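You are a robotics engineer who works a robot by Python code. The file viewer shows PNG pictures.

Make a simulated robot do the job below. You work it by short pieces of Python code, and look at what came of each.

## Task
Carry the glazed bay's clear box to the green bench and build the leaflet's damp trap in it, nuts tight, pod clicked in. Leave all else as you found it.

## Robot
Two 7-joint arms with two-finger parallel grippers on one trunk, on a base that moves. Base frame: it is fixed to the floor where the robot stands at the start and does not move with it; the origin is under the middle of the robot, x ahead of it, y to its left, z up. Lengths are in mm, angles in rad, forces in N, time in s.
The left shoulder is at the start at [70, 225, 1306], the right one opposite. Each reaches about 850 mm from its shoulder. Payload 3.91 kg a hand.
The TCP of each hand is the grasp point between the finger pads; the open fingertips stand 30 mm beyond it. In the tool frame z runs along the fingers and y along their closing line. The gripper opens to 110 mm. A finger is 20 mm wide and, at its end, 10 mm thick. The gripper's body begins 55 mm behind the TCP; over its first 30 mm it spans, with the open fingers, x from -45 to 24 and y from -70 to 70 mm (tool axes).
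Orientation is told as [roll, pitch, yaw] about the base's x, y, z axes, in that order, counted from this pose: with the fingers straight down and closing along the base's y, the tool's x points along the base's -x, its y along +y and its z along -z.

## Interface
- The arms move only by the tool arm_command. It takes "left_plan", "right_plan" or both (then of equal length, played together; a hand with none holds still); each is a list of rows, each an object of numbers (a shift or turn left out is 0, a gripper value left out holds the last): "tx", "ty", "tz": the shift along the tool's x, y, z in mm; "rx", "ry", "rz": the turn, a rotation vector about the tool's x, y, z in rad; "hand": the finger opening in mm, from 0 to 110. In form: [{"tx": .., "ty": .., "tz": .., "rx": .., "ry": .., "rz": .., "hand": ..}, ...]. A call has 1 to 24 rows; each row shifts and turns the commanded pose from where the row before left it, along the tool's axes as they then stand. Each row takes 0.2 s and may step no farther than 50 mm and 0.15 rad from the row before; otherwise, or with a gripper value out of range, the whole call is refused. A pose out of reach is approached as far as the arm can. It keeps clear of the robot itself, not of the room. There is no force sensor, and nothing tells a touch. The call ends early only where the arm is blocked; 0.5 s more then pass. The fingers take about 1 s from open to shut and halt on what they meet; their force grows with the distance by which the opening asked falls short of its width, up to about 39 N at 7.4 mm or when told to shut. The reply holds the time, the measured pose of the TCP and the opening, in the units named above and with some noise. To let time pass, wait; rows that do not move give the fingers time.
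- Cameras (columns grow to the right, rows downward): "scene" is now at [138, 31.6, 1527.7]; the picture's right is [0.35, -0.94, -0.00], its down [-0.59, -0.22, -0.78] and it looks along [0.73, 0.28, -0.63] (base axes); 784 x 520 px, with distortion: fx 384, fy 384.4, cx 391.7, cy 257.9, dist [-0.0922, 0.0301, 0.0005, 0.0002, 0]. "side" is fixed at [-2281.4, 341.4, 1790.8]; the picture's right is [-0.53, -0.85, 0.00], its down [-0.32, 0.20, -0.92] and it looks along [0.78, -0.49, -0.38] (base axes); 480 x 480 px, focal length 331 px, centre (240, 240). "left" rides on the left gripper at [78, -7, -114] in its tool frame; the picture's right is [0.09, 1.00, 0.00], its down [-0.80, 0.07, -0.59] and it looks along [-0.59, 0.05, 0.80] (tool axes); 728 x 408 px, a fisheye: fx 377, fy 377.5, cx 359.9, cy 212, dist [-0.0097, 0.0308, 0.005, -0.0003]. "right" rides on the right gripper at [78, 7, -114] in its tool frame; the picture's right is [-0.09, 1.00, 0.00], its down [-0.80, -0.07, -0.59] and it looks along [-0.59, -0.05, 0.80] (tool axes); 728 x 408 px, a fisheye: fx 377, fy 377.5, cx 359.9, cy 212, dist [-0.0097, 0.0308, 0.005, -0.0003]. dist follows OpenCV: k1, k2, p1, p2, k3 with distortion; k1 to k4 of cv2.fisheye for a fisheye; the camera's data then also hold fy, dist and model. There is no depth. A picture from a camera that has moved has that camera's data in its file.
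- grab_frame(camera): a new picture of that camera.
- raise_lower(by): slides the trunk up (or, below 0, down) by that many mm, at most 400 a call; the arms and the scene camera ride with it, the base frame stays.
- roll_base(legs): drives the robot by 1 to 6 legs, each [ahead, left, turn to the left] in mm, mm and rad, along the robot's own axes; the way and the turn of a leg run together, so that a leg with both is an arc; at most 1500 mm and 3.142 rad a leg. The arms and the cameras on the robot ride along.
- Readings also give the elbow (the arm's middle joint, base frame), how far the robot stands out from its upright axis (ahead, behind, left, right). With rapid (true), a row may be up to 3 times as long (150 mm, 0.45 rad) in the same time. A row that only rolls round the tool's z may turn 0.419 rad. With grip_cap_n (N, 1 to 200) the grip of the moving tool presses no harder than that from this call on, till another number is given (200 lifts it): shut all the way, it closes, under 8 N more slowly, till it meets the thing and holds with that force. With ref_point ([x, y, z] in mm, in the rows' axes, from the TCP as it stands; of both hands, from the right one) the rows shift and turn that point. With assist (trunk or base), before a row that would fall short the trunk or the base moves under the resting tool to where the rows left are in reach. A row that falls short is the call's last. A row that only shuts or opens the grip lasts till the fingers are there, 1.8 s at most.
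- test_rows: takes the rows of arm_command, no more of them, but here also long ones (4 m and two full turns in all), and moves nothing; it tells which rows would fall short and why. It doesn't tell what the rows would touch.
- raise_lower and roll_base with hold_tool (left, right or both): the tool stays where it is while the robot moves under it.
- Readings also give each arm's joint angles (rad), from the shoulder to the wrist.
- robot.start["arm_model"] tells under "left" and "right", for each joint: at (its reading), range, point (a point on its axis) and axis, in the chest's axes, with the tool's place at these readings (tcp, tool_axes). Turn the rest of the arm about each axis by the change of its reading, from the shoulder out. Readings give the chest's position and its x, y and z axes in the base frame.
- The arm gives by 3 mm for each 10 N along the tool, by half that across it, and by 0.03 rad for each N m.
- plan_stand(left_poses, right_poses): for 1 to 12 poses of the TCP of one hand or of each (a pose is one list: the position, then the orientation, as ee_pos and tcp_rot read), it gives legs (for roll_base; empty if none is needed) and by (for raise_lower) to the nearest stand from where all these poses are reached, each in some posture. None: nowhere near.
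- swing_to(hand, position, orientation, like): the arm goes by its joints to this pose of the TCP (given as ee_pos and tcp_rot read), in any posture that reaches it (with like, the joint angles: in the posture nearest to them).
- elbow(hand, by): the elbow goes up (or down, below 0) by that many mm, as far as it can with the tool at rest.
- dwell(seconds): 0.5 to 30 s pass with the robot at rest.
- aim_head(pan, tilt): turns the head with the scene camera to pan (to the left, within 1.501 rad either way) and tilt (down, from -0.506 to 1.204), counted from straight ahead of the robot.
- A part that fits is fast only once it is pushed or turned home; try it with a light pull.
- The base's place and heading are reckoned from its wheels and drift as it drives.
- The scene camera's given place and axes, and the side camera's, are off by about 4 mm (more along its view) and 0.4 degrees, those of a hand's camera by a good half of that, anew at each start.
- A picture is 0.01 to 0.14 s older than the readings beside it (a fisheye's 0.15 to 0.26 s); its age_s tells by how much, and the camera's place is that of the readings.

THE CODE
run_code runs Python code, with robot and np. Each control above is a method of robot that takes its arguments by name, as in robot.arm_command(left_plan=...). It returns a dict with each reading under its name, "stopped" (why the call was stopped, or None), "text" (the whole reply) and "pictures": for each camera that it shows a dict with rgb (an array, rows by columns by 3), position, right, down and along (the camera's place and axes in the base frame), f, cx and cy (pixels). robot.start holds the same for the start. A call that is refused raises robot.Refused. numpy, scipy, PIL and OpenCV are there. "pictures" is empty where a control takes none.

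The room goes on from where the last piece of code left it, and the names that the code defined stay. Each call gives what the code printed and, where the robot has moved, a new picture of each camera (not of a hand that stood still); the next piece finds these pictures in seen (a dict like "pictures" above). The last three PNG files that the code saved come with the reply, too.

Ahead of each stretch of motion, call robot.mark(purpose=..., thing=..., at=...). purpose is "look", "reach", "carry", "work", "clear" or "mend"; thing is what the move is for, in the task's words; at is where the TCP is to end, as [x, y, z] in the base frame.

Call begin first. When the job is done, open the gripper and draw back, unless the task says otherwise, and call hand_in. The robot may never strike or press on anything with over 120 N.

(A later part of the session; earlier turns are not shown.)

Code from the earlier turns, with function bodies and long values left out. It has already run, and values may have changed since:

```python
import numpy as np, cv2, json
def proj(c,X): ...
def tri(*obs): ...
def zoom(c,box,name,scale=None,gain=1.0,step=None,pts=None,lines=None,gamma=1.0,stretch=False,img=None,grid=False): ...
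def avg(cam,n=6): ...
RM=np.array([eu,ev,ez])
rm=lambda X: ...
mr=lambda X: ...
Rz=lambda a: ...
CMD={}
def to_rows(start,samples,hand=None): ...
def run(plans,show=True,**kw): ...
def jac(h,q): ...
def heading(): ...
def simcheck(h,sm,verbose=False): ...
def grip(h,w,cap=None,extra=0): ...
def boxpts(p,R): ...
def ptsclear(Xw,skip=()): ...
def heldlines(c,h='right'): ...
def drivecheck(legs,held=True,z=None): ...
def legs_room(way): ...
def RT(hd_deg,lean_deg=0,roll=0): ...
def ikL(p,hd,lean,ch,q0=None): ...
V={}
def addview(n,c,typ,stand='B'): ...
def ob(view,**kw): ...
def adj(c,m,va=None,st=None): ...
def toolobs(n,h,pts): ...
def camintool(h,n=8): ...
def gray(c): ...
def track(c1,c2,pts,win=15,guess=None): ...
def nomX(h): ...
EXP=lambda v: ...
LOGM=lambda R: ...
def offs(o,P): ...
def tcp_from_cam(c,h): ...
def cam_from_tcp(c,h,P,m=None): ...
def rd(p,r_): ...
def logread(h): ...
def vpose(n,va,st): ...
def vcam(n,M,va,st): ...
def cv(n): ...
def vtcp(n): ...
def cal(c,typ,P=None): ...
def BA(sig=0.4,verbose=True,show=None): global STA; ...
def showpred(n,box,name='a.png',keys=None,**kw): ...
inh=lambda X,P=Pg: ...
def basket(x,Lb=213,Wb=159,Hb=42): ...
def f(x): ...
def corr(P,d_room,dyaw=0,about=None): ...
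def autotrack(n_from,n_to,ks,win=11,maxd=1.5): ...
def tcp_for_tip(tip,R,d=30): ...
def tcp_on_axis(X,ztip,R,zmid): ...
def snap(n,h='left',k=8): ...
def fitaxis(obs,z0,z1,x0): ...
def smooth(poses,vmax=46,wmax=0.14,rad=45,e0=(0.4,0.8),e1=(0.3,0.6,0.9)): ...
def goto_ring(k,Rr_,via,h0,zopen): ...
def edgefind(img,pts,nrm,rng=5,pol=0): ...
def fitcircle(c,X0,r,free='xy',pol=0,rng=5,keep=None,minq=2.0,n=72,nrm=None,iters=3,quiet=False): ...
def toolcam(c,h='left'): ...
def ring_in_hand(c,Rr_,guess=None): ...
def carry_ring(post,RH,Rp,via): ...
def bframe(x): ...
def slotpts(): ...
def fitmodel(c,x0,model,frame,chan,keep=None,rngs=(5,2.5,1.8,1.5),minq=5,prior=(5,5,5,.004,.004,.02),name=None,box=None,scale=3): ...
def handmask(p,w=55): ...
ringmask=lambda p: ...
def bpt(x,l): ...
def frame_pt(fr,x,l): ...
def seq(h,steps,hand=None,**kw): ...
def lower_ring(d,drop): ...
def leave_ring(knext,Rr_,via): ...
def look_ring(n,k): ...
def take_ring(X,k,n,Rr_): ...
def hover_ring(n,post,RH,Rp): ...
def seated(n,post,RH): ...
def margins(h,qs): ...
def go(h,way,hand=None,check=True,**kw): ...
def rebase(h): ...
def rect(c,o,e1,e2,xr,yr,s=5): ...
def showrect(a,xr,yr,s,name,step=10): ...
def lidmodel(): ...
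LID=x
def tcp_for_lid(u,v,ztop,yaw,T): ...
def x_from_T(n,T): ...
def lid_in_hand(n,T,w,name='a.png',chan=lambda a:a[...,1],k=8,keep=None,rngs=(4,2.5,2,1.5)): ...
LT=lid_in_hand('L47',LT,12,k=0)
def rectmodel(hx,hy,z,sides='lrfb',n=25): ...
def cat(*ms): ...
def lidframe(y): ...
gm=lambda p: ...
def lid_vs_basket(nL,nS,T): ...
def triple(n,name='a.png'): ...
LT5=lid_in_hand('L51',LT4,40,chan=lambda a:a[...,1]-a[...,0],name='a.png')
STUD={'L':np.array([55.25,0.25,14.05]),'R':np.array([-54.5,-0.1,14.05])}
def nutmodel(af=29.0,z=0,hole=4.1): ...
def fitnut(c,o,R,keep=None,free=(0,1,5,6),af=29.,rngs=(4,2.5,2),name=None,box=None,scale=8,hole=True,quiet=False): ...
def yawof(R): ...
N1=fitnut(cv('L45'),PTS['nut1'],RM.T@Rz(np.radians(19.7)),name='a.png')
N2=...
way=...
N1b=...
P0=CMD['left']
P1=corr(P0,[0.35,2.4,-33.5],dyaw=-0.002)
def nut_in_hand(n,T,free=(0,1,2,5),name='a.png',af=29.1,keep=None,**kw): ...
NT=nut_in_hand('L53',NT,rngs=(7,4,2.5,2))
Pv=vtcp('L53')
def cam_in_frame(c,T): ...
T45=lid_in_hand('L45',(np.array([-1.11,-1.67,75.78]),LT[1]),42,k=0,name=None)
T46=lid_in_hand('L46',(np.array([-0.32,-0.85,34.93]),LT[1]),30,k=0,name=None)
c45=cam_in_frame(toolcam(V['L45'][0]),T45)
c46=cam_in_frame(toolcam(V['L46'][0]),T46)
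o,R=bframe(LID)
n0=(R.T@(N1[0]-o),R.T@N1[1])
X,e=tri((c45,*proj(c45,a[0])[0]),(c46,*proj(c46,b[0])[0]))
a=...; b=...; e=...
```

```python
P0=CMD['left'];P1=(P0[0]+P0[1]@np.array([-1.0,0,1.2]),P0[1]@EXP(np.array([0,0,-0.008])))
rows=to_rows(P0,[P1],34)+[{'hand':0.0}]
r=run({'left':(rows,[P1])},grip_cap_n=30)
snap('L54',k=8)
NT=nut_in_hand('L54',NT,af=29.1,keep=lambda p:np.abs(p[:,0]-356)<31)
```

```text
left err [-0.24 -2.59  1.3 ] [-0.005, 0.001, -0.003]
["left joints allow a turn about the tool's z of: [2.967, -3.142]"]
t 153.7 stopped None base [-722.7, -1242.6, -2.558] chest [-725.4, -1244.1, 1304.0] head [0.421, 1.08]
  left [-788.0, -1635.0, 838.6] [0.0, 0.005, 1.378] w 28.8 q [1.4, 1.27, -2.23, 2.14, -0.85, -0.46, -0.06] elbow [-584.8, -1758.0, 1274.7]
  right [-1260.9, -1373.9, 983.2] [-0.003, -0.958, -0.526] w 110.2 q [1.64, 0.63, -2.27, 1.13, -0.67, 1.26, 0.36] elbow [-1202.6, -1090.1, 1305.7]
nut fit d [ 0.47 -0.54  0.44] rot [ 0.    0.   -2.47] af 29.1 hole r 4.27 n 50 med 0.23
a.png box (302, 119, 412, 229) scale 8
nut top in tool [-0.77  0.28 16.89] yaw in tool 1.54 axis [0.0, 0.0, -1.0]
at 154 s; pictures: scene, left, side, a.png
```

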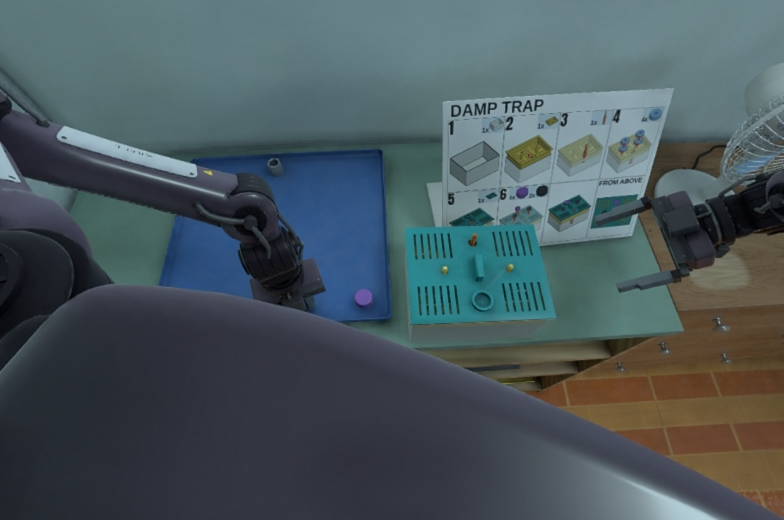

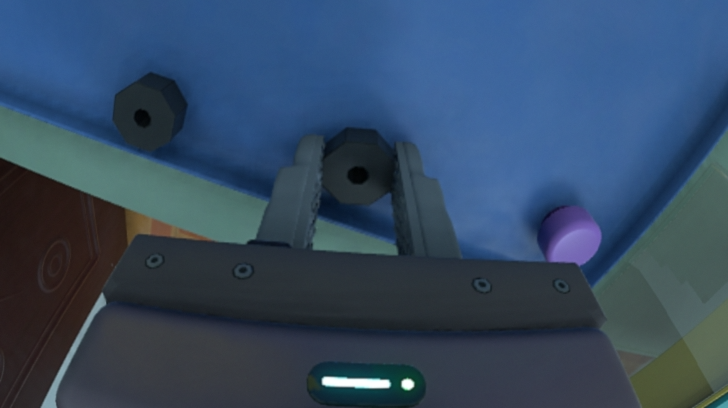

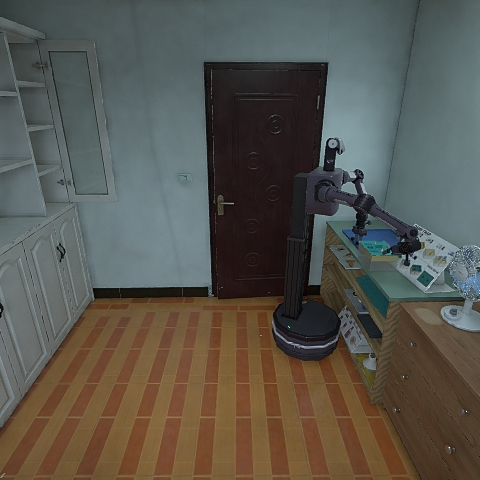

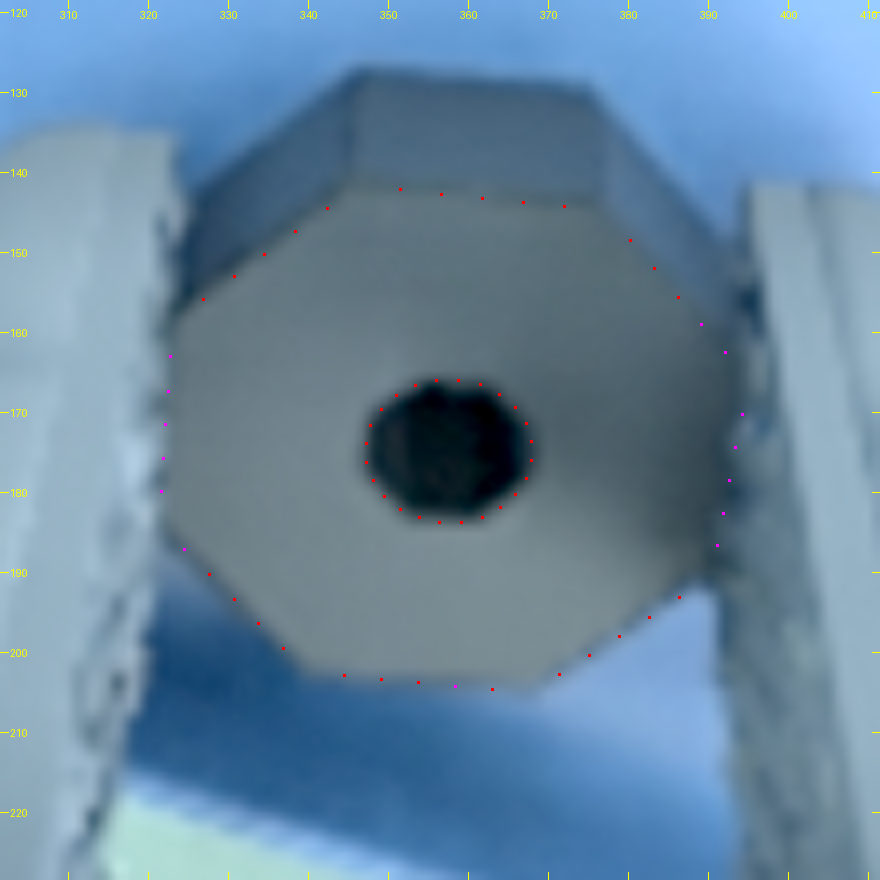

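```python
Pv=vtcp('L51');LW=np.r_[rm(Pv[0]+Pv[1]@LT5[0]),LOGM(Pv[1]@LT5[1]@Rz(np.pi).T@RM)];print(LW)
LW=np.array([-169.0,-1824.3,915.6,0,0,0.002])
def stud_world(k): return bpt(LW,STUD[k])
S_=rm(stud_world('R'));print(S_)
P0=CMD['left'];X0=rm(P0[0])
def nutway(X0,R0,S_,hd):
    h0=np.degrees(np.arctan2(-rm(R0[:,0])[1],-rm(R0[:,0])[0]))-360;print('h0',h0)
    return [(mr([X0[0],X0[1]-4,895.]),RT(h0+(hd-h0)*.05)),(mr([20,-1885,990.]),RT(h0+(hd-h0)*.42)),(mr([S_[0]+12,S_[1]-3,1004.]),RT(hd-4)),(mr([S_[0],S_[1],S_[2]+6.5+35.3]),RT(hd))]
for hd in(-135,-140,-145):
    way=nutway(X0,P0[1],S_,hd);sm=smooth([P0]+way);qs=simcheck('left',sm);print(hd,margins('left',qs),len(sm))
```

```text
[ -169.21 -1821.95   914.76    -0.       0.       0.  ]
[ -223.5  -1824.51   929.65]
h0 -250.5111633662389
left sim end [1.53, 0.11, -1.74, 1.44, -1.39, -0.02, 2.58] miss 0.0 clear (19, 'bench', 26) elbow [ -899.7  -1641.54  1287.79]
-135 [1.29 0.51 0.36 0.26 0.03 1.57 0.42] 18
h0 -250.5111633662389
left sim end [1.53, 0.1, -1.75, 1.45, -1.39, -0.02, 2.5] miss 0.0 clear (19, 'bench', 26) elbow [ -899.82 -1641.45  1288.7 ]
-140 [1.29 0.51 0.36 0.26 0.04 1.57 0.5 ] 17
h0 -250.5111633662389
left sim end [1.53, 0.1, -1.75, 1.45, -1.38, -0.01, 2.41] miss 0.0 clear (19, 'bench', 26) elbow [ -899.95 -1641.35  1289.6 ]
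-145 [1.29 0.51 0.36 0.26 0.04 1.57 0.59] 17
at 154 s; pictures: none, as the robot has not moved
```

```python
way=nutway(X0,P0[1],S_,-128)
robot.mark(purpose="carry",thing="black nut",at=mr([S_[0],S_[1],S_[2]+33]).tolist())
go('left',way)
snap('L55',k=8);cr=snap('R55','right',k=8);cs=snap('S55','scene',k=6)
NT=nut_in_hand('L55',NT,af=29.1,keep=lambda p:np.abs(p[:,0]-356)<31,name=None)
def lidT(n):
    Pv=vtcp(n);o,R=lidframe(LW);return Pv[1].T@(o-Pv[0]),Pv[1].T@R
nutmask=lambda p:handmask(p,29)&(p[:,1]>3)&(np.hypot(p[:,0]-357,p[:,1]-165)>48)
T=lid_in_hand('L55',lidT('L55'),29,chan=lambda a:a[...,1]-a[...,0],k=0,keep=nutmask,rngs=(6,4,2.5,2,1.5))
def nut_vs_stud(T,NT,k):
    Rr=T[1]@Rz(np.pi).T;d=Rr.T@(NT[0]+np.array([0,0,18.8])-T[0])-STUD[k];print('nut bottom rel stud tip (lid axes)',d,'tool axis in lid',np.round(Rr.T@[0,0,-1],4).tolist());return d
d=nut_vs_stud(T,NT,'R')
zoom(cr,(310,100,410,200),'b.png',stretch=True,grid=True,gamma=0.8)
```

```text
h0 -250.5111633662389
left sim end [1.52, 0.11, -1.74, 1.44, -1.4, -0.03, 2.7] miss 0.0 clear (19, 'bench', 26) elbow [ -899.53 -1641.65  1286.54]
margins [1.3  0.51 0.36 0.26 0.03 1.57 0.3 ]
left err [ 2.29 -0.89  1.55] [0.002, -0.0, -0.007]
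["left joints allow a turn about the tool's z of: [6.283, -0.175]"]
t 158.6 stopped None base [-722.7, -1242.6, -2.558] chest [-727.4, -1243.0, 1307.4] head [0.421, 1.08]
  left [-1112.9, -1462.1, 973.0] [-0.002, 0.001, -2.771] w 28.8 q [1.68, 0.08, -1.93, 1.52, -1.23, 0.12, 2.8] elbow [-902.6, -1637.0, 1329.8]
  right [-1263.1, -1372.1, 983.6] [-0.003, -0.96, -0.525] w 110.2 q [1.63, 0.63, -2.27, 1.12, -0.66, 1.25, 0.36] elbow [-1204.8, -1090.6, 1310.9]
nut fit d [0.16 0.2  0.42] rot [0.   0.   1.09] af 29.1 hole r 4.28 n 48 med 0.2
nut top in tool [-0.6   0.08 16.46] yaw in tool 0.45 axis [0.0, 0.0, -1.0]
model [ 0.85 -0.23 -2.23] [ 1.42  9.89 -2.77] n 212 med res px 0.34 sd [0.04 0.07 0.08]
a.png box (0, 0, 728, 270) scale 2
lid in tool [33.82 42.02 57.37] axes [[-0.6254, -0.7802, -0.0086], [-0.7802, 0.6255, 0.0005], [0.005, 0.007, -1.0]]
nut bottom rel stud tip (lid axes) [ 0.36 -0.37  8.33] tool axis in lid [0.005, 0.007, 1.0]
b.png box (310, 100, 410, 200) scale 11
at 159 s; pictures: scene, left, side, a.png, b.png
```

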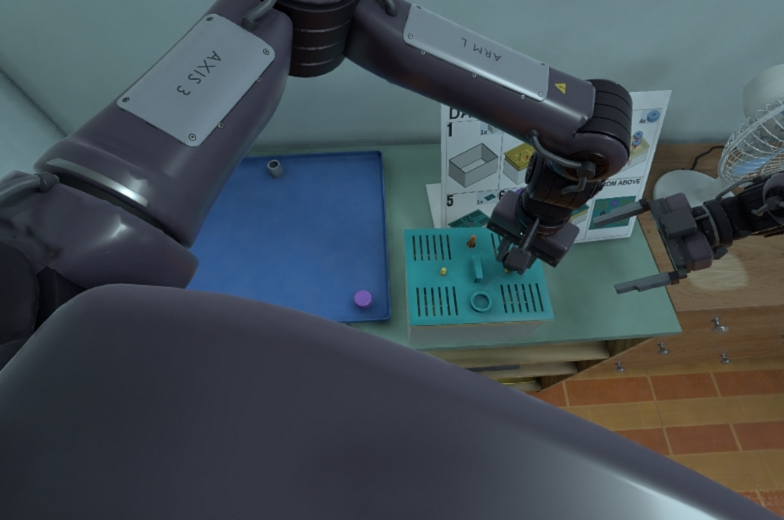

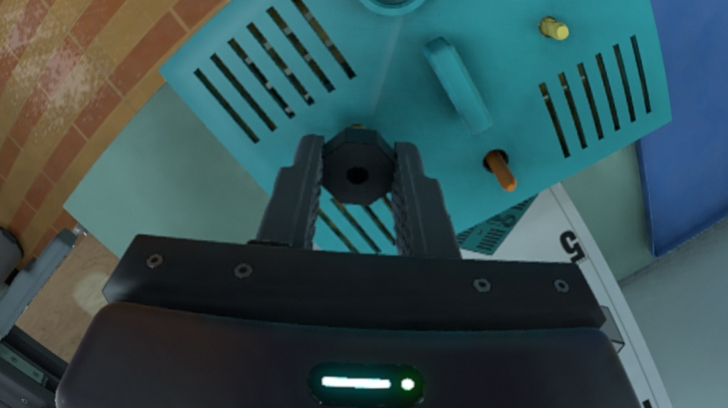

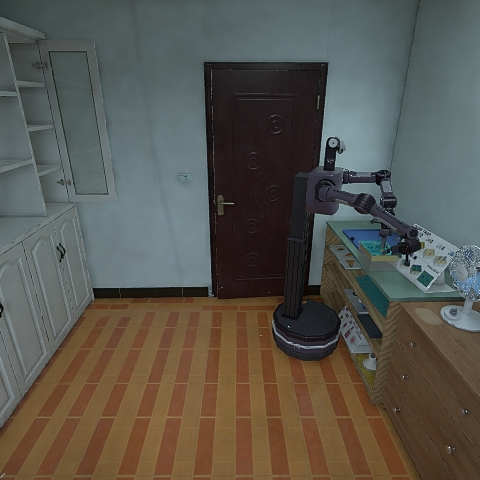

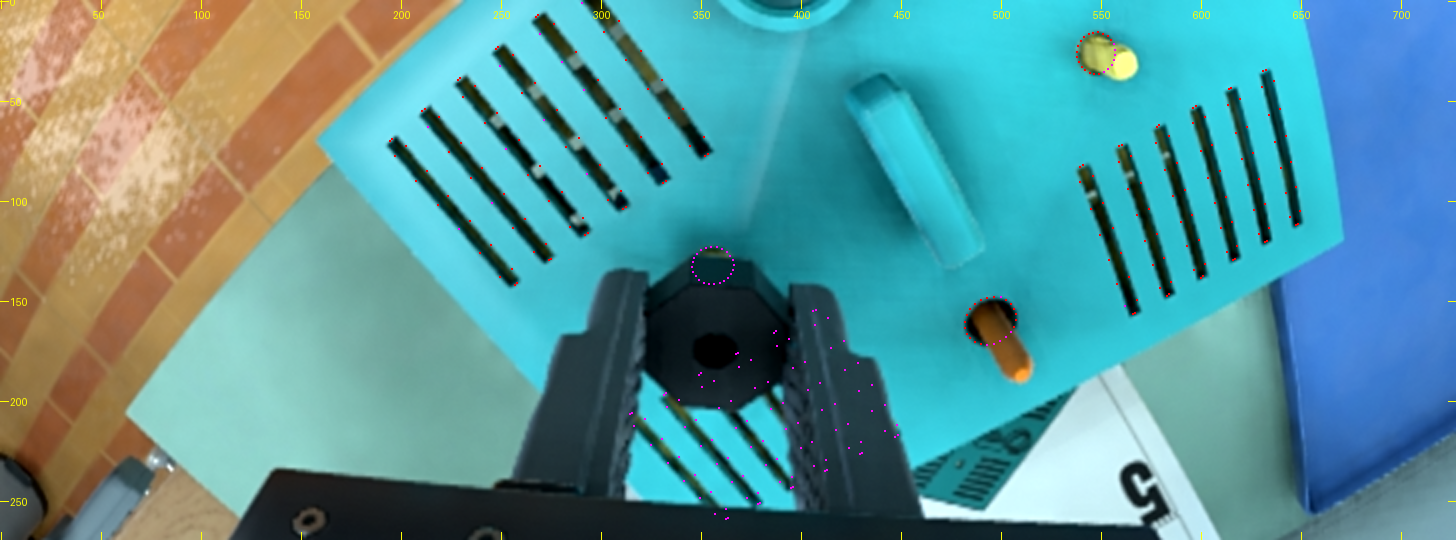

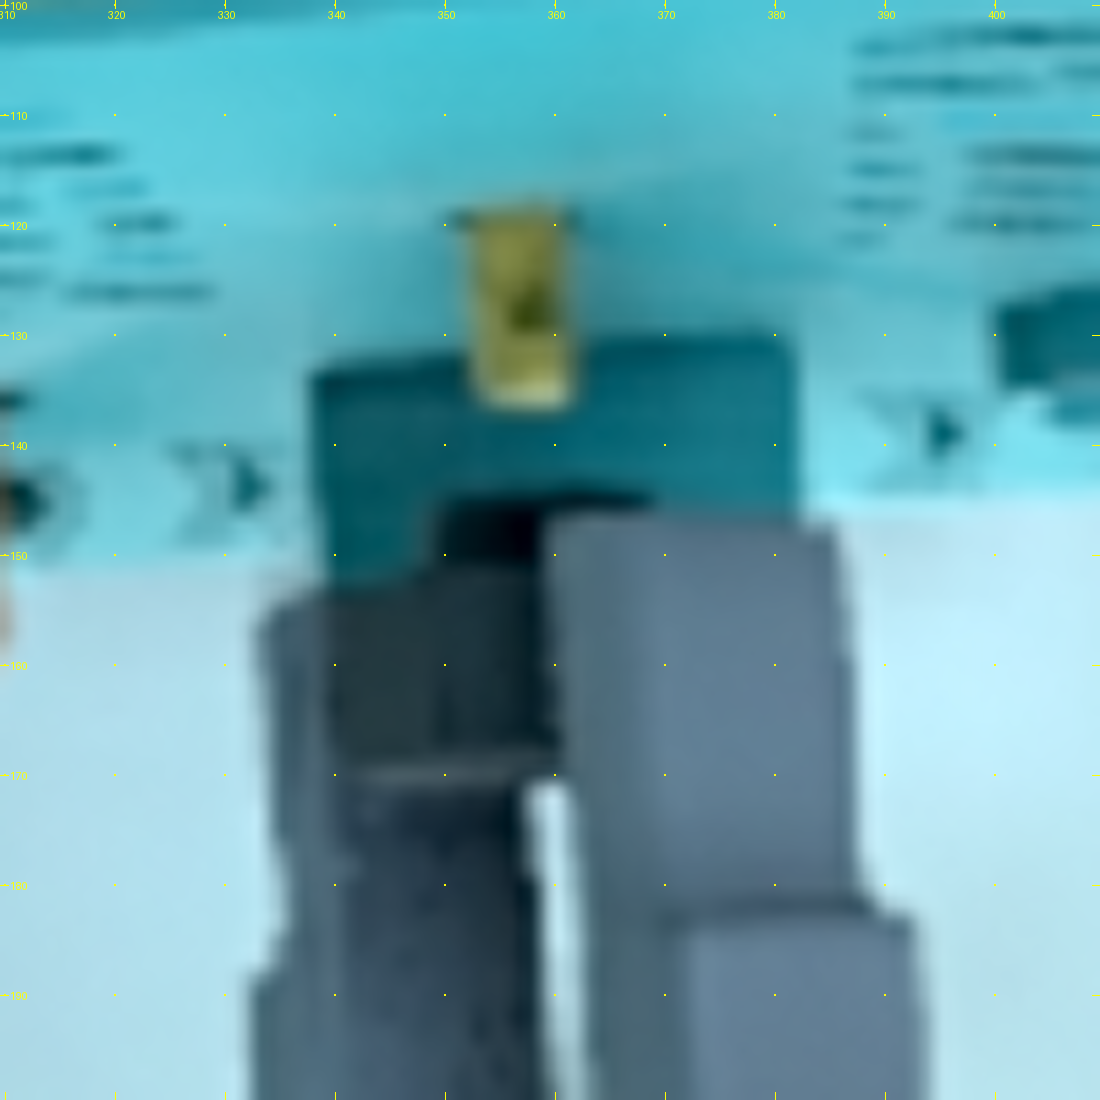

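```python
T=lid_in_hand('L55',T,29,chan=lambda a:a[...,1],k=0,keep=nutmask,rngs=(2.5,2,1.5),name=None)
d=nut_vs_stud(T,NT,'R')
ct=toolcam(V['L55'][0]);Rr=T[1]@Rz(np.pi).T
sL,r_=fitcircle(ct,T[0]+Rr@STUD['L'],3.0,'xyr',pol=-1,rng=2,nrm=Rr[:,2],quiet=True);print('left stud top in lid',Rr.T@(sL-T[0]),r_)
cr=avg('right',16)
g=cr['rgb'][...,1]
np.set_printoptions(linewidth=250)
for y in(122,128,133,143,144,145,146,147,148,149,155,160,165): print(y,np.round(g[y,336:376]).astype(int).tolist())
cR=cv('R55');print(proj(cR,[stud_world('R')+[0,0,h] for h in(-14,0,8,14,28)]))
zoom(cr,(330,130,380,175),'b.png',stretch=True,grid=True,gamma=0.6)
```

```text
model [ 0.   -0.03 -0.14] [-2.95 -5.86 -0.01] n 225 med res px 0.3 sd [0.05 0.06 0.08]
lid in tool [33.82 42.   57.23] axes [[-0.6255, -0.7802, -0.0027], [-0.7802, 0.6255, -0.0025], [0.0037, 0.0006, -1.0]]
nut bottom rel stud tip (lid axes) [ 0.35 -0.53  8.11] tool axis in lid [0.0037, 0.0006, 1.0]
left stud top in lid [55.28 -0.23 14.05] 3.02102124953615
122 [125, 124, 122, 121, 119, 117, 116, 114, 113, 111, 109, 106, 103, 101, 99, 96, 90, 83, 82, 85, 84, 80, 75, 72, 73, 77, 81, 84, 85, 87, 90, 93, 94, 96, 97, 98, 100, 102, 103, 104]
128 [120, 119, 115, 114, 114, 113, 111, 109, 108, 106, 104, 103, 102, 99, 97, 95, 92, 89, 83, 74, 57, 45, 44, 50, 59, 68, 74, 76, 78, 79, 80, 82, 84, 87, 89, 90, 91, 92, 92, 92]
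133 [118, 110, 92, 76, 64, 60, 58, 55, 53, 52, 52, 49, 45, 42, 42, 42, 55, 76, 81, 78, 80, 84, 90, 91, 88, 73, 59, 50, 48, 50, 51, 52, 53, 54, 55, 57, 60, 61, 63, 65]
143 [117, 105, 74, 55, 50, 50, 50, 50, 50, 51, 51, 51, 51, 50, 50, 50, 51, 52, 52, 50, 49, 49, 50, 51, 50, 49, 49, 52, 54, 56, 59, 61, 63, 66, 69, 71, 72, 72, 73, 74]
144 [117, 106, 76, 56, 48, 49, 49, 49, 50, 50, 51, 52, 51, 49, 47, 45, 44, 44, 43, 40, 39, 38, 39, 39, 38, 36, 34, 36, 39, 42, 45, 49, 53, 60, 66, 68, 69, 70, 71, 73]
145 [122, 112, 82, 60, 49, 49, 50, 50, 50, 51, 51, 51, 50, 45, 39, 33, 29, 28, 26, 24, 23, 22, 22, 22, 22, 21, 21, 22, 23, 25, 27, 32, 40, 52, 64, 66, 68, 69, 70, 71]
146 [124, 114, 89, 67, 51, 50, 51, 51, 52, 52, 52, 51, 49, 41, 32, 25, 21, 19, 17, 15, 13, 12, 13, 19, 28, 32, 36, 40, 41, 40, 41, 44, 49, 57, 65, 66, 66, 67, 68, 69]
147 [123, 113, 96, 73, 52, 49, 51, 53, 53, 53, 53, 51, 48, 38, 27, 21, 17, 16, 14, 11, 10, 9, 11, 27, 43, 51, 57, 63, 64, 63, 63, 64, 66, 66, 67, 66, 65, 65, 66, 67]
148 [125, 119, 101, 76, 52, 49, 50, 51, 51, 52, 52, 51, 46, 36, 24, 20, 17, 15, 13, 11, 9, 8, 12, 33, 53, 61, 64, 66, 66, 66, 67, 68, 69, 69, 69, 68, 68, 68, 68, 68]
149 [129, 123, 103, 77, 52, 48, 50, 50, 51, 52, 52, 51, 45, 35, 23, 19, 17, 15, 13, 11, 10, 9, 13, 36, 58, 65, 67, 66, 66, 67, 68, 70, 71, 71, 71, 70, 70, 70, 69, 69]
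155 [63, 59, 53, 45, 38, 34, 33, 34, 34, 34, 34, 34, 32, 32, 32, 32, 31, 30, 29, 27, 25, 22, 21, 34, 50, 60, 65, 65, 66, 66, 68, 71, 74, 76, 77, 77, 77, 76, 76, 76]
160 [52, 52, 54, 45, 36, 34, 34, 34, 34, 34, 35, 34, 34, 33, 31, 32, 32, 32, 30, 27, 24, 22, 22, 34, 49, 61, 67, 66, 65, 66, 67, 70, 73, 77, 79, 78, 78, 78, 78, 78]
165 [52, 53, 58, 48, 36, 34, 35, 36, 36, 36, 36, 35, 35, 31, 26, 29, 30, 28, 27, 26, 24, 22, 22, 29, 40, 55, 64, 64, 65, 66, 67, 69, 73, 76, 79, 80, 79, 79, 80, 79]
[[356.3  118.45]
 [357.51 134.83]
 [358.21 144.32]
 [358.73 151.48]
 [359.97 168.34]]
b.png box (330, 130, 380, 175) scale 24
at 159 s; pictures: b.png
```

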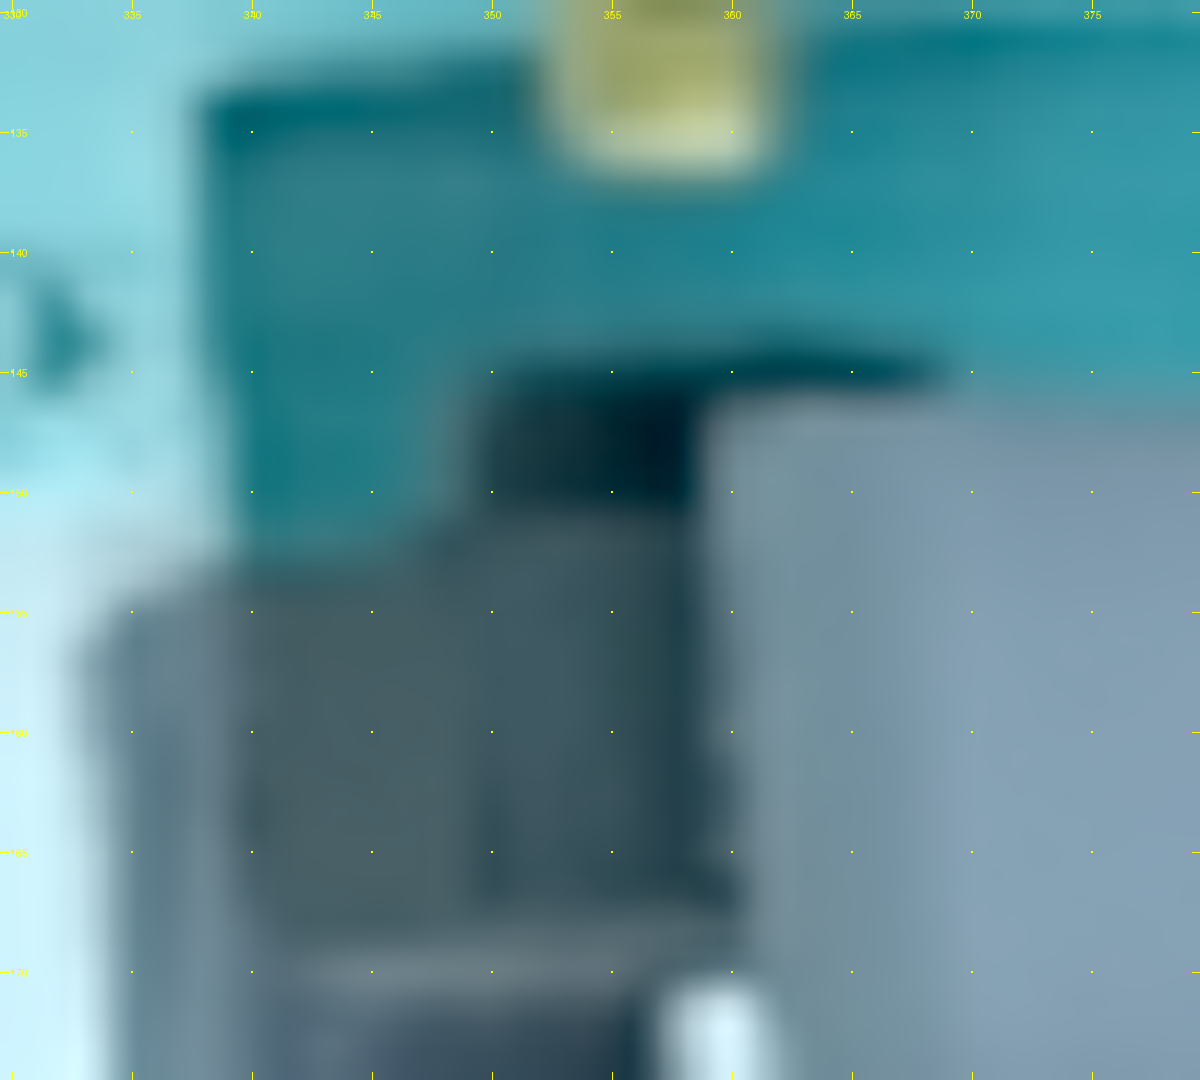

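```python
NH=20.1
def nut_on_depth(T,zt):
    ct=toolcam(V['L55'][0]);o=np.array(ct['position']);return (o+(T[0]-o)*(zt-o[2])/(T[0][2]-o[2]),T[1])
NT=nut_on_depth(NT,15.4);print(NT[0])
def nut_vs_stud(T,NT,k):
    Rr=T[1]@Rz(np.pi).T;d=Rr.T@(NT[0]+np.array([0,0,NH])-T[0])-STUD[k];print('nut bottom rel stud tip (lid axes)',d,'tool axis in lid',np.round(Rr.T@[0,0,-1],4).tolist());return d
def look_nut(n,k,side=True,name='a.png'):
    global NT,TL
    snap('L'+n,k=6)
    NT=nut_in_hand('L'+n,NT,af=AF,keep=lambda p:np.abs(p[:,0]-356)<31,name=None)
    T=lid_in_hand('L'+n,lidT('L'+n),29,chan=lambda a:a[...,1]-a[...,0],k=0,keep=nutmask,rngs=(6,4,2.5),name=None)
    TL=lid_in_hand('L'+n,T,29,chan=lambda a:a[...,1],k=0,keep=nutmask,rngs=(2.5,2,1.5),name=name)
    d=nut_vs_stud(TL,NT,k)
    if side:
        cr=snap('R'+n,'right',k=10);zoom(cr,(325,105,395,175),'b.png',stretch=True,grid=True,gamma=0.7,scale=12)
    return d
AF=28.87
P0=CMD['left'];P1=corr(P0,[-0.8,-0.45,-6.0])
seq('left',[(P1,2)])
d=look_nut('56','R',name=None)
```

```text
[ 0.04  0.03 15.4 ]
left err [-0.7  -1.6   1.55] [0.002, -0.0, -0.006]
["left joints allow a turn about the tool's z of: [6.283, -0.349]"]
t 159.5 stopped None base [-722.7, -1242.6, -2.558] chest [-727.1, -1241.6, 1305.7] head [0.421, 1.08]
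  left [-1116.8, -1462.8, 967.0] [-0.002, 0.001, -2.77] w 28.8 q [1.68, 0.07, -1.95, 1.51, -1.2, 0.13, 2.8] elbow [-907.4, -1634.9, 1333.2]
  right [-1263.3, -1372.0, 983.8] [-0.005, -0.96, -0.525] w 110.2 q [1.64, 0.63, -2.27, 1.13, -0.67, 1.25, 0.36] elbow [-1205.8, -1089.9, 1308.8]
nut fit d [0.12 0.02 0.15] rot [0.   0.   0.31] af 28.87 hole r 4.22 n 48 med 0.21
nut top in tool [ 0.15  0.02 15.25] yaw in tool 0.13 axis [0.0, 0.0, -1.0]
model [-0.24  0.02 -1.25] [ 2.93  6.4  -3.88] n 224 med res px 0.35 sd [0.04 0.07 0.08]
lid in tool [34.7  42.3  51.66] axes [[-0.6251, -0.7805, -0.0073], [-0.7805, 0.6251, 0.0002], [0.0044, 0.0058, -1.0]]
model [-0.04  0.02 -0.14] [-1.12 -2.54 -0.19] n 222 med res px 0.27 sd [0.04 0.06 0.08]
lid in tool [34.66 42.32 51.51] axes [[-0.6253, -0.7804, -0.0047], [-0.7804, 0.6253, -0.0009], [0.0037, 0.0031, -1.0]]
nut bottom rel stud tip (lid axes) [-0.03 -0.33  2.31] tool axis in lid [0.0037, 0.0031, 1.0]
b.png box (325, 105, 395, 175) scale 12
at 159 s; pictures: scene, left, side, b.png
```

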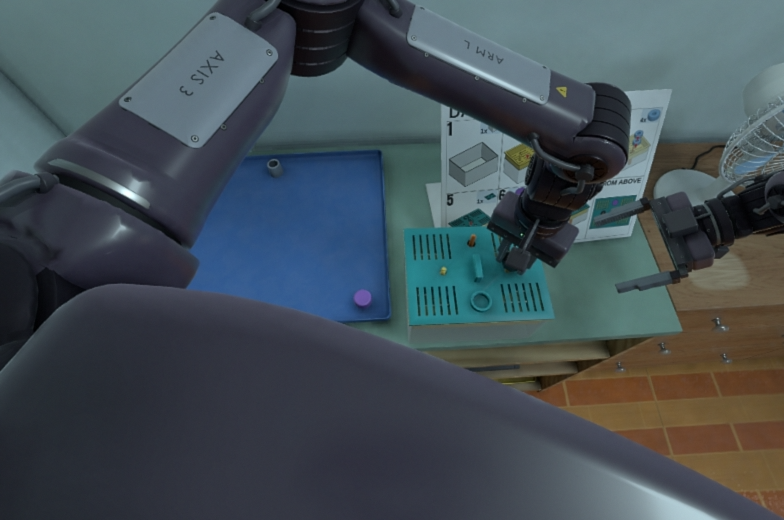

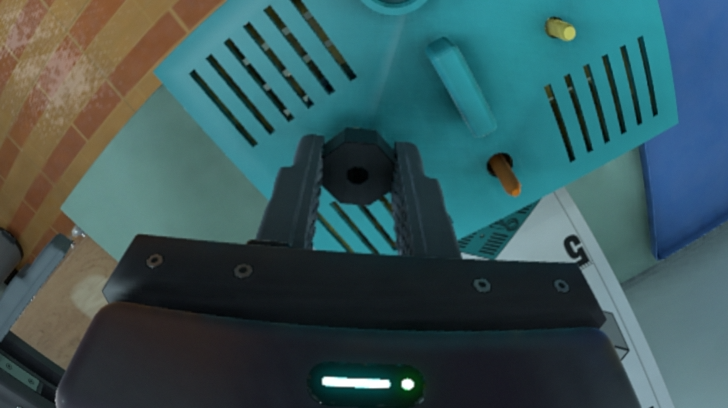

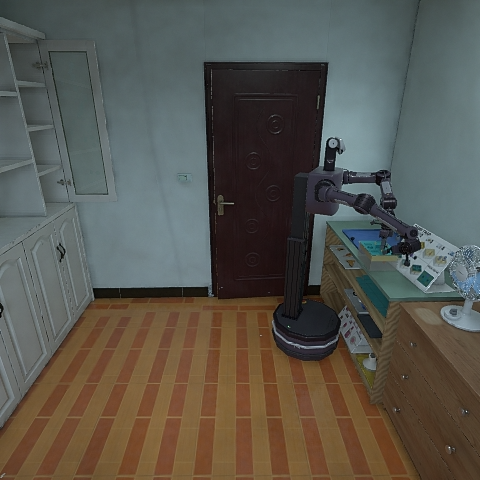

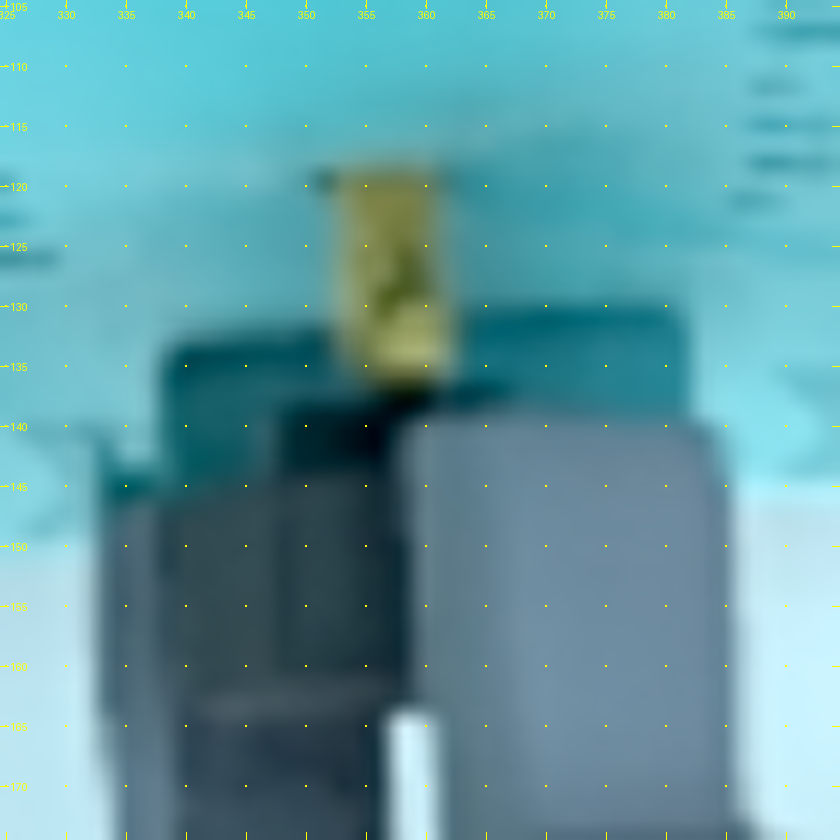

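```python
P0=CMD['left'];P1=corr(P0,[0,0.1,-6.5])
seq('left',[(P1,3)])
d=look_nut('57','R',name=None)
```

```text
left err [ 0.95 -1.49  1.45] [-0.004, 0.002, 0.0]
["left joints allow a turn about the tool's z of: [6.283, -0.349]"]
t 161.2 stopped None base [-722.7, -1242.6, -2.558] chest [-727.2, -1241.3, 1305.7] head [0.421, 1.08]
  left [-1115.1, -1462.6, 960.4] [0.003, -0.003, -2.764] w 28.8 q [1.67, 0.07, -1.96, 1.51, -1.19, 0.12, 2.81] elbow [-904.2, -1632.1, 1329.5]
  right [-1263.3, -1371.9, 983.6] [-0.003, -0.96, -0.525] w 110.2 q [1.64, 0.63, -2.27, 1.13, -0.67, 1.25, 0.36] elbow [-1205.8, -1089.9, 1308.8]
nut fit d [-0.63 -0.02 -0.94] rot [ 0.    0.   -0.65] af 28.87 hole r 4.26 n 45 med 0.16
nut top in tool [-0.48  0.03 16.19] yaw in tool 0.78 axis [0.0, 0.0, -1.0]
model [ 0.41 -0.13 -1.15] [ 2.13  5.95 -3.29] n 225 med res px 0.33 sd [0.04 0.07 0.07]
lid in tool [34.41 42.2  44.22] axes [[-0.6203, -0.7842, -0.0116], [-0.7843, 0.6203, 0.0047], [0.0035, 0.012, -0.9999]]
model [ 0.   -0.05 -0.11] [-2.07 -2.37 -0.28] n 223 med res px 0.26 sd [0.04 0.05 0.07]
lid in tool [34.42 42.15 44.12] axes [[-0.6206, -0.7841, -0.0092], [-0.7841, 0.6206, 0.0027], [0.0036, 0.0089, -1.0]]
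nut bottom rel stud tip (lid axes) [-0.15 -1.06 -6.01] tool axis in lid [0.0036, 0.0089, 1.0]
b.png box (325, 105, 395, 175) scale 12
at 161 s; pictures: scene, left, side, b.png
```

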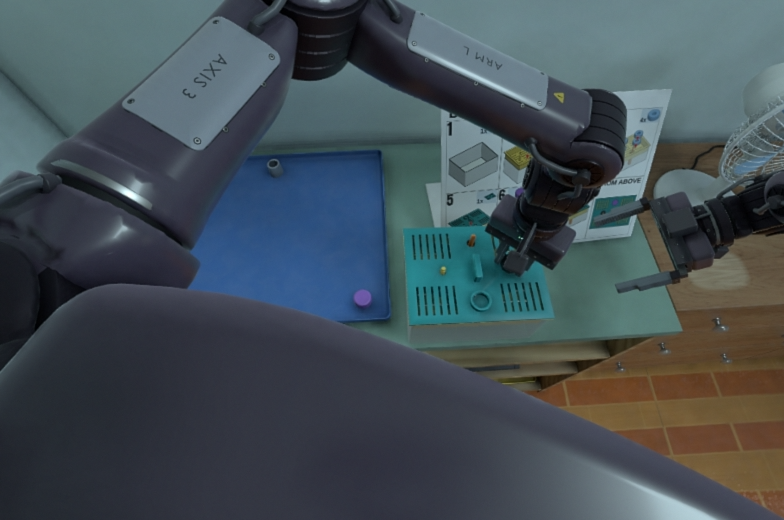

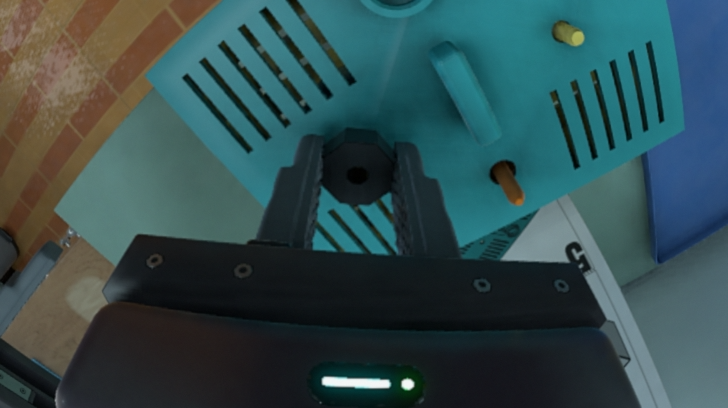

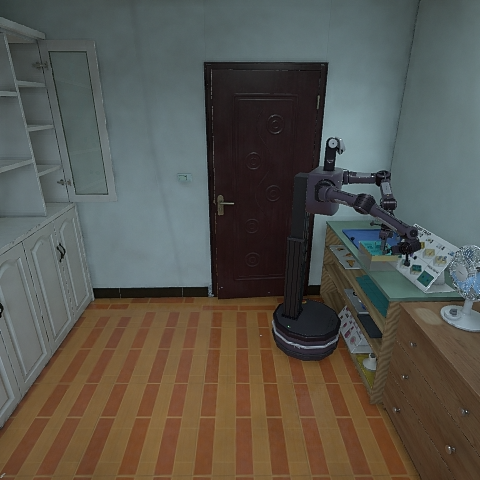

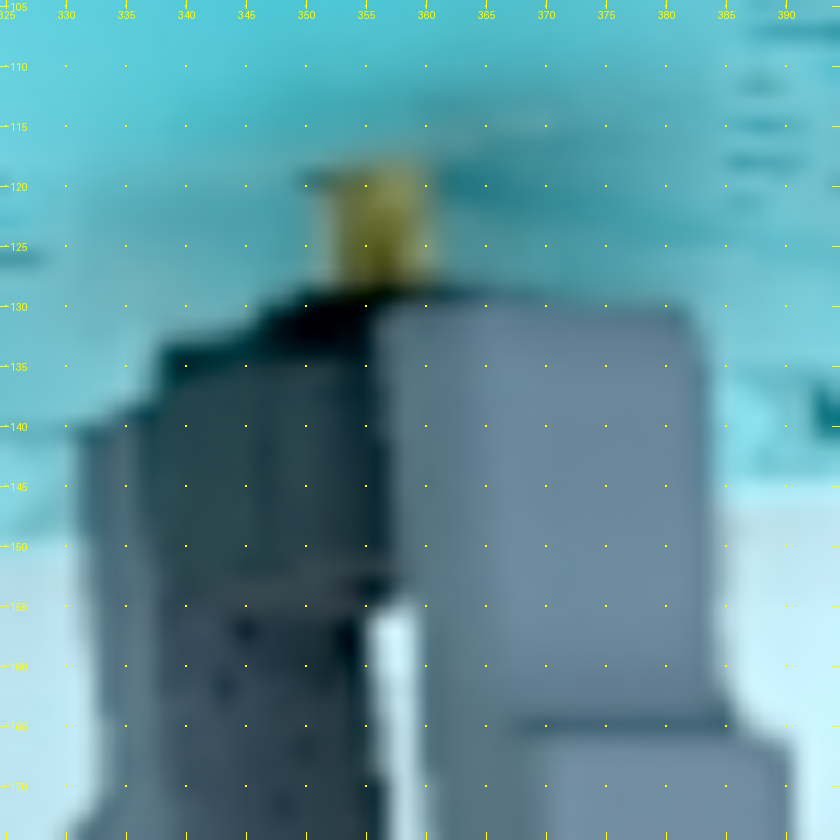

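```python
P0=CMD['left'];P1=corr(P0,[0,0.4,-5.0])
seq('left',[(P1,2)])
NTg=(np.array([0.0,0.03,15.5]),NT[1])
def look_nut(n,k,side=True,name=None,zfix=None):
    global NT,TL
    snap('L'+n,k=6)
    NT=nut_in_hand('L'+n,NT,af=AF,keep=lambda p:np.abs(p[:,0]-356)<31,name=None,quiet=True)
    print('  nut px',proj(toolcam(V['L'+n][0]),NT[0])[0])
    if zfix is not None: NT=nut_on_depth(NT,zfix)
    T=lid_in_hand('L'+n,lidT('L'+n),29,chan=lambda a:a[...,1]-a[...,0],k=0,keep=nutmask,rngs=(6,4,2.5),name=None)
    TL=lid_in_hand('L'+n,T,29,chan=lambda a:a[...,1],k=0,keep=nutmask,rngs=(2.5,2,1.5),name=name)
    d=nut_vs_stud(TL,NT,k)
    Pv=vtcp('L'+n);w=np.r_[rm(Pv[0]+Pv[1]@TL[0]),LOGM(Pv[1]@TL[1]@Rz(np.pi).T@RM)*1000];print('lid world',w,'TCP above lid',round(float(-(TL[1].T@TL[0])[2]),2),'cmd z',round(CMD['left'][0][2],2))
    if side:
        cr=snap('R'+n,'right',k=10);zoom(cr,(325,105,395,175),'b.png',stretch=True,grid=True,gamma=0.7,scale=12)
    return d
d=look_nut('58','R',zfix=15.4)
```

```text
left err [ 0.55 -0.43  3.05] [-0.0, 0.001, 0.0]
["left joints allow a turn about the tool's z of: [6.109, -0.349]"]
t 161.8 stopped None base [-722.7, -1242.6, -2.558] chest [-726.9, -1241.4, 1305.9] head [0.421, 1.08]
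  left [-1115.3, -1461.2, 957.0] [0.0, -0.001, -2.764] w 28.8 q [1.66, 0.07, -1.96, 1.5, -1.19, 0.11, 2.8] elbow [-904.2, -1633.7, 1327.6]
  right [-1263.3, -1371.9, 983.7] [-0.003, -0.96, -0.525] w 110.2 q [1.64, 0.63, -2.27, 1.13, -0.67, 1.25, 0.36] elbow [-1205.8, -1089.9, 1308.8]
nut top in tool [-0.58 -0.03 16.33] yaw in tool 0.51 axis [0.0, 0.0, -1.0]
  nut px [356.92 175.27]
model [-0.48  0.72 -0.44] [ 1.61  5.07 -7.15] n 226 med res px 0.32 sd [0.04 0.06 0.07]
lid in tool [34.65 42.31 43.13] axes [[-0.6224, -0.7826, -0.011], [-0.7827, 0.6224, 0.004], [0.0038, 0.0111, -0.9999]]
model [-0.02 -0.03 -0.1 ] [-1.62 -2.37  0.08] n 221 med res px 0.25 sd [0.04 0.05 0.07]
lid in tool [34.64 42.28 43.03] axes [[-0.6224, -0.7827, -0.0087], [-0.7827, 0.6224, 0.0023], [0.0036, 0.0082, -1.0]]
nut bottom rel stud tip (lid axes) [-0.19 -0.61 -6.32] tool axis in lid [0.0036, 0.0082, 1.0]
lid world [ -168.77 -1825.11   916.14     1.02    -2.47     9.08] TCP above lid 43.23 cmd z 953.95
b.png box (325, 105, 395, 175) scale 12
at 162 s; pictures: scene, left, side, b.png
```

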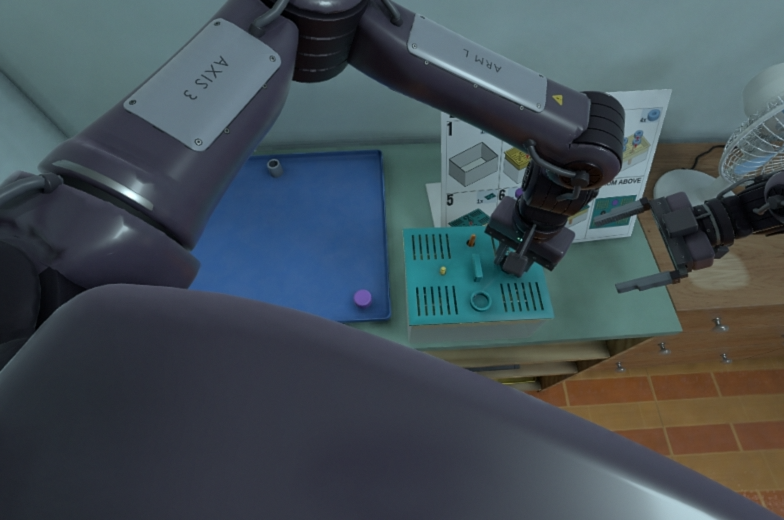

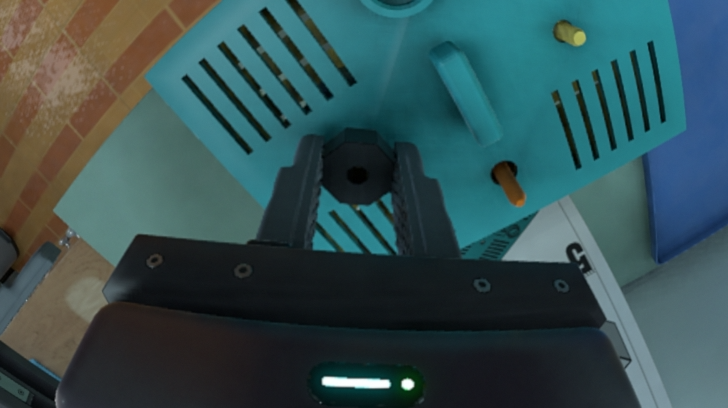

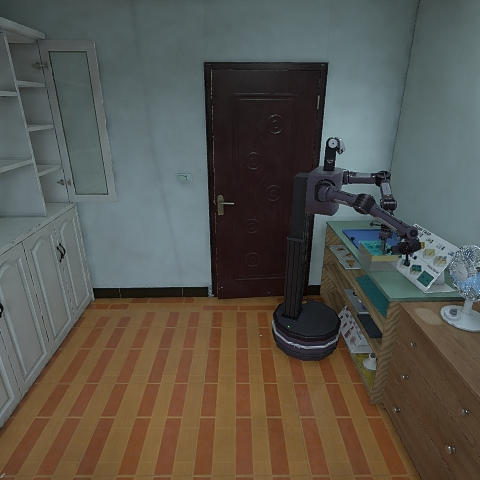

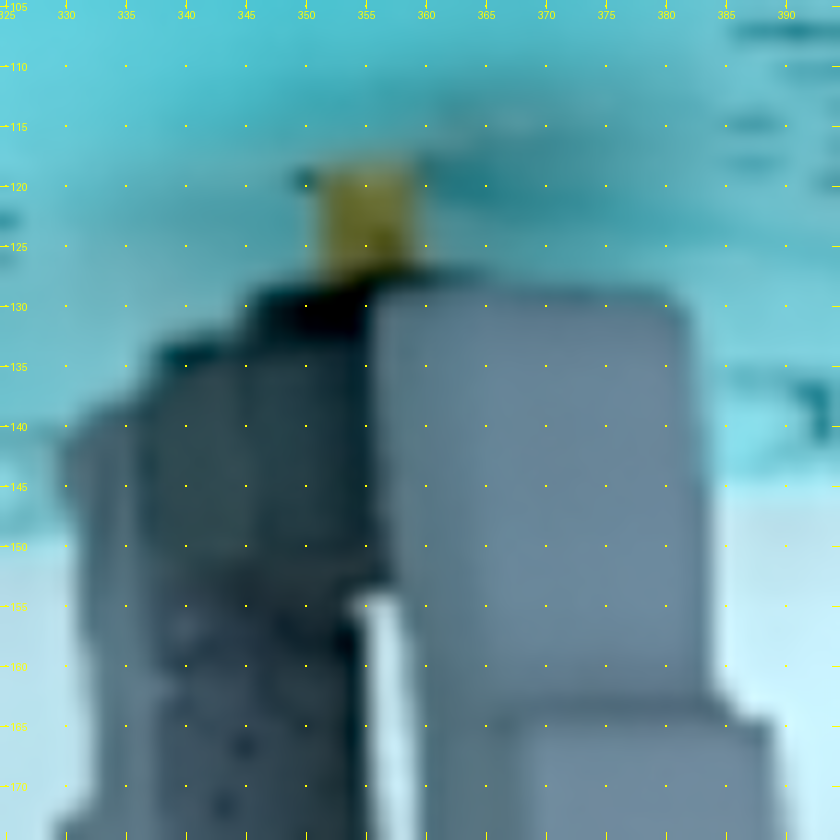

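```python
Rh=RT(0,62)
def right_pose(h,u=-277.,v=-1825.8): return (mr([u,v,916.+h])-Rh@np.array([10,0,30.]),Rh)
print(rm(right_pose(0)[0]),rm(Rh[:,0]),rm(CMD['right'][0]))
wayR=[right_pose(22,-292),right_pose(3)]
smR=smooth([CMD['right']]+wayR);rowsR=to_rows(CMD['right'],smR);qs=simcheck('right',smR);print(margins('right',qs),len(smR))
nL=16
rowsL=[{'tx':0.}]*len(rowsR)+[{'rz':5.6/nL,'tz':0.4}]*nL
print(robot.test_rows(left_plan=rowsL[:24],right_plan=(rowsR+[{'tx':0.}]*nL)[:24])['text'])
```

```text
[ -298.79 -1825.8    938.91] [-0.47  0.   -0.88] [ -394.55 -1822.38   984.36]
right sim end [1.41, 0.59, -2.06, 1.18, -0.59, 1.12, 0.45] miss 0.0 clear (75, 'leaf2', 23) elbow [-1200.8  -1100.31  1255.07]
[1.37 0.99 0.33 1.08 0.81 0.76 2.55] 5
every row is in reach
at 162 s; pictures: scene, side
```

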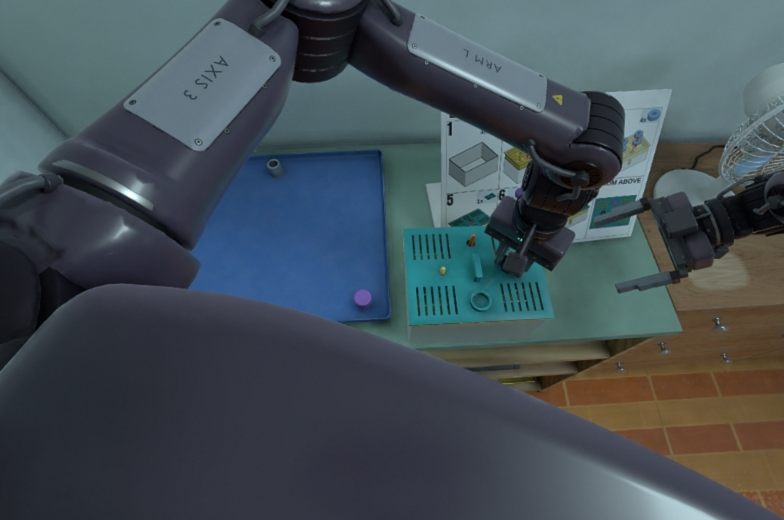

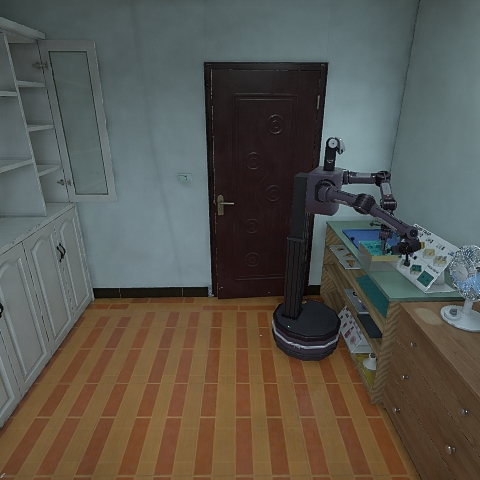

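```python
robot.mark(purpose="reach",thing="teal lid (to steady the box)",at=right_pose(0)[0].tolist())
go('right',wayR,vmax=35)
cr=snap('R59','right',k=8);cs=snap('S59','scene',k=8)
cR=cv('R59');Pr=vtcp('R59');print('tip edge',[rm(Pr[0]+Pr[1]@np.array([10,y,30.])) for y in(-60,60)])
pp=proj(cR,[bpt(LW,q) for q in[(-116.3,-88.7,0),(-116.3,88.7,0),(-116.3,-60,0),(-116.3,60,0),(-54.5,0,0)]]);print(pp)
zoom(cr,(140,60,580,220),'a.png',stretch=True,grid=True,pts=pp,scale=3)
zoom(cs,(470,190,640,340),'b.png',stretch=True,grid=True)
d=look_nut('59','R',zfix=15.4,side=False)
```

```text
right sim end [1.41, 0.59, -2.06, 1.18, -0.59, 1.12, 0.45] miss 0.0 clear (75, 'leaf2', 23) elbow [-1200.81 -1100.31  1255.09]
margins [1.36 0.99 0.32 1.07 0.81 0.75 2.55]
right err [-0.5  -2.04 -0.71] [-0.006, -0.0, 0.005]
["right joints allow a turn about the tool's z of: [3.142, -4.189]"]
t 164.1 stopped None base [-722.7, -1242.6, -2.558] chest [-726.5, -1241.9, 1305.5] head [0.421, 1.08]
  left [-1115.3, -1461.2, 957.0] [0.001, -0.003, -2.764] w 28.8 q [1.66, 0.07, -1.96, 1.5, -1.19, 0.11, 2.8] elbow [-907.8, -1635.9, 1325.1]
  right [-1181.3, -1426.3, 941.2] [-0.01, -1.085, -0.516] w 110.2 q [1.41, 0.61, -2.05, 1.21, -0.6, 1.11, 0.44] elbow [-1200.2, -1097.8, 1258.4]
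tip edge [array([ -277.69, -1887.23,   918.21]), array([ -278.18, -1767.23,   917.67])]
[[155.95 153.23]
 [560.17 122.22]
 [211.74 145.15]
 [499.44 122.85]
 [358.58 137.28]]
a.png box (140, 60, 580, 220) scale 3
b.png box (470, 190, 640, 340) scale 7
nut top in tool [-0.7   0.01 16.54] yaw in tool 0.87 axis [0.0, 0.0, -1.0]
  nut px [357.   175.27]
model [-0.68  0.98 -2.23] [-1.17  4.91 -8.19] n 225 med res px 0.35 sd [0.04 0.06 0.07]
lid in tool [34.45 42.6  41.31] axes [[-0.6234, -0.7818, -0.0113], [-0.7819, 0.6234, 0.0023], [0.0053, 0.0102, -0.9999]]
model [ 0.01 -0.03 -0.11] [-1.35 -2.98 -0.19] n 225 med res px 0.29 sd [0.04 0.05 0.07]
lid in tool [34.46 42.57 41.2 ] axes [[-0.6235, -0.7817, -0.0083], [-0.7818, 0.6236, 0.0009], [0.0045, 0.0071, -1.0]]
nut bottom rel stud tip (lid axes) [-0.28 -0.25 -8.1 ] tool axis in lid [0.0045, 0.0071, 1.0]
lid world [ -168.67 -1825.4    917.94    -1.58    -2.67    10.4 ] TCP above lid 41.45 cmd z 953.95
at 164 s; pictures: scene, right, side, a.png, b.png
```

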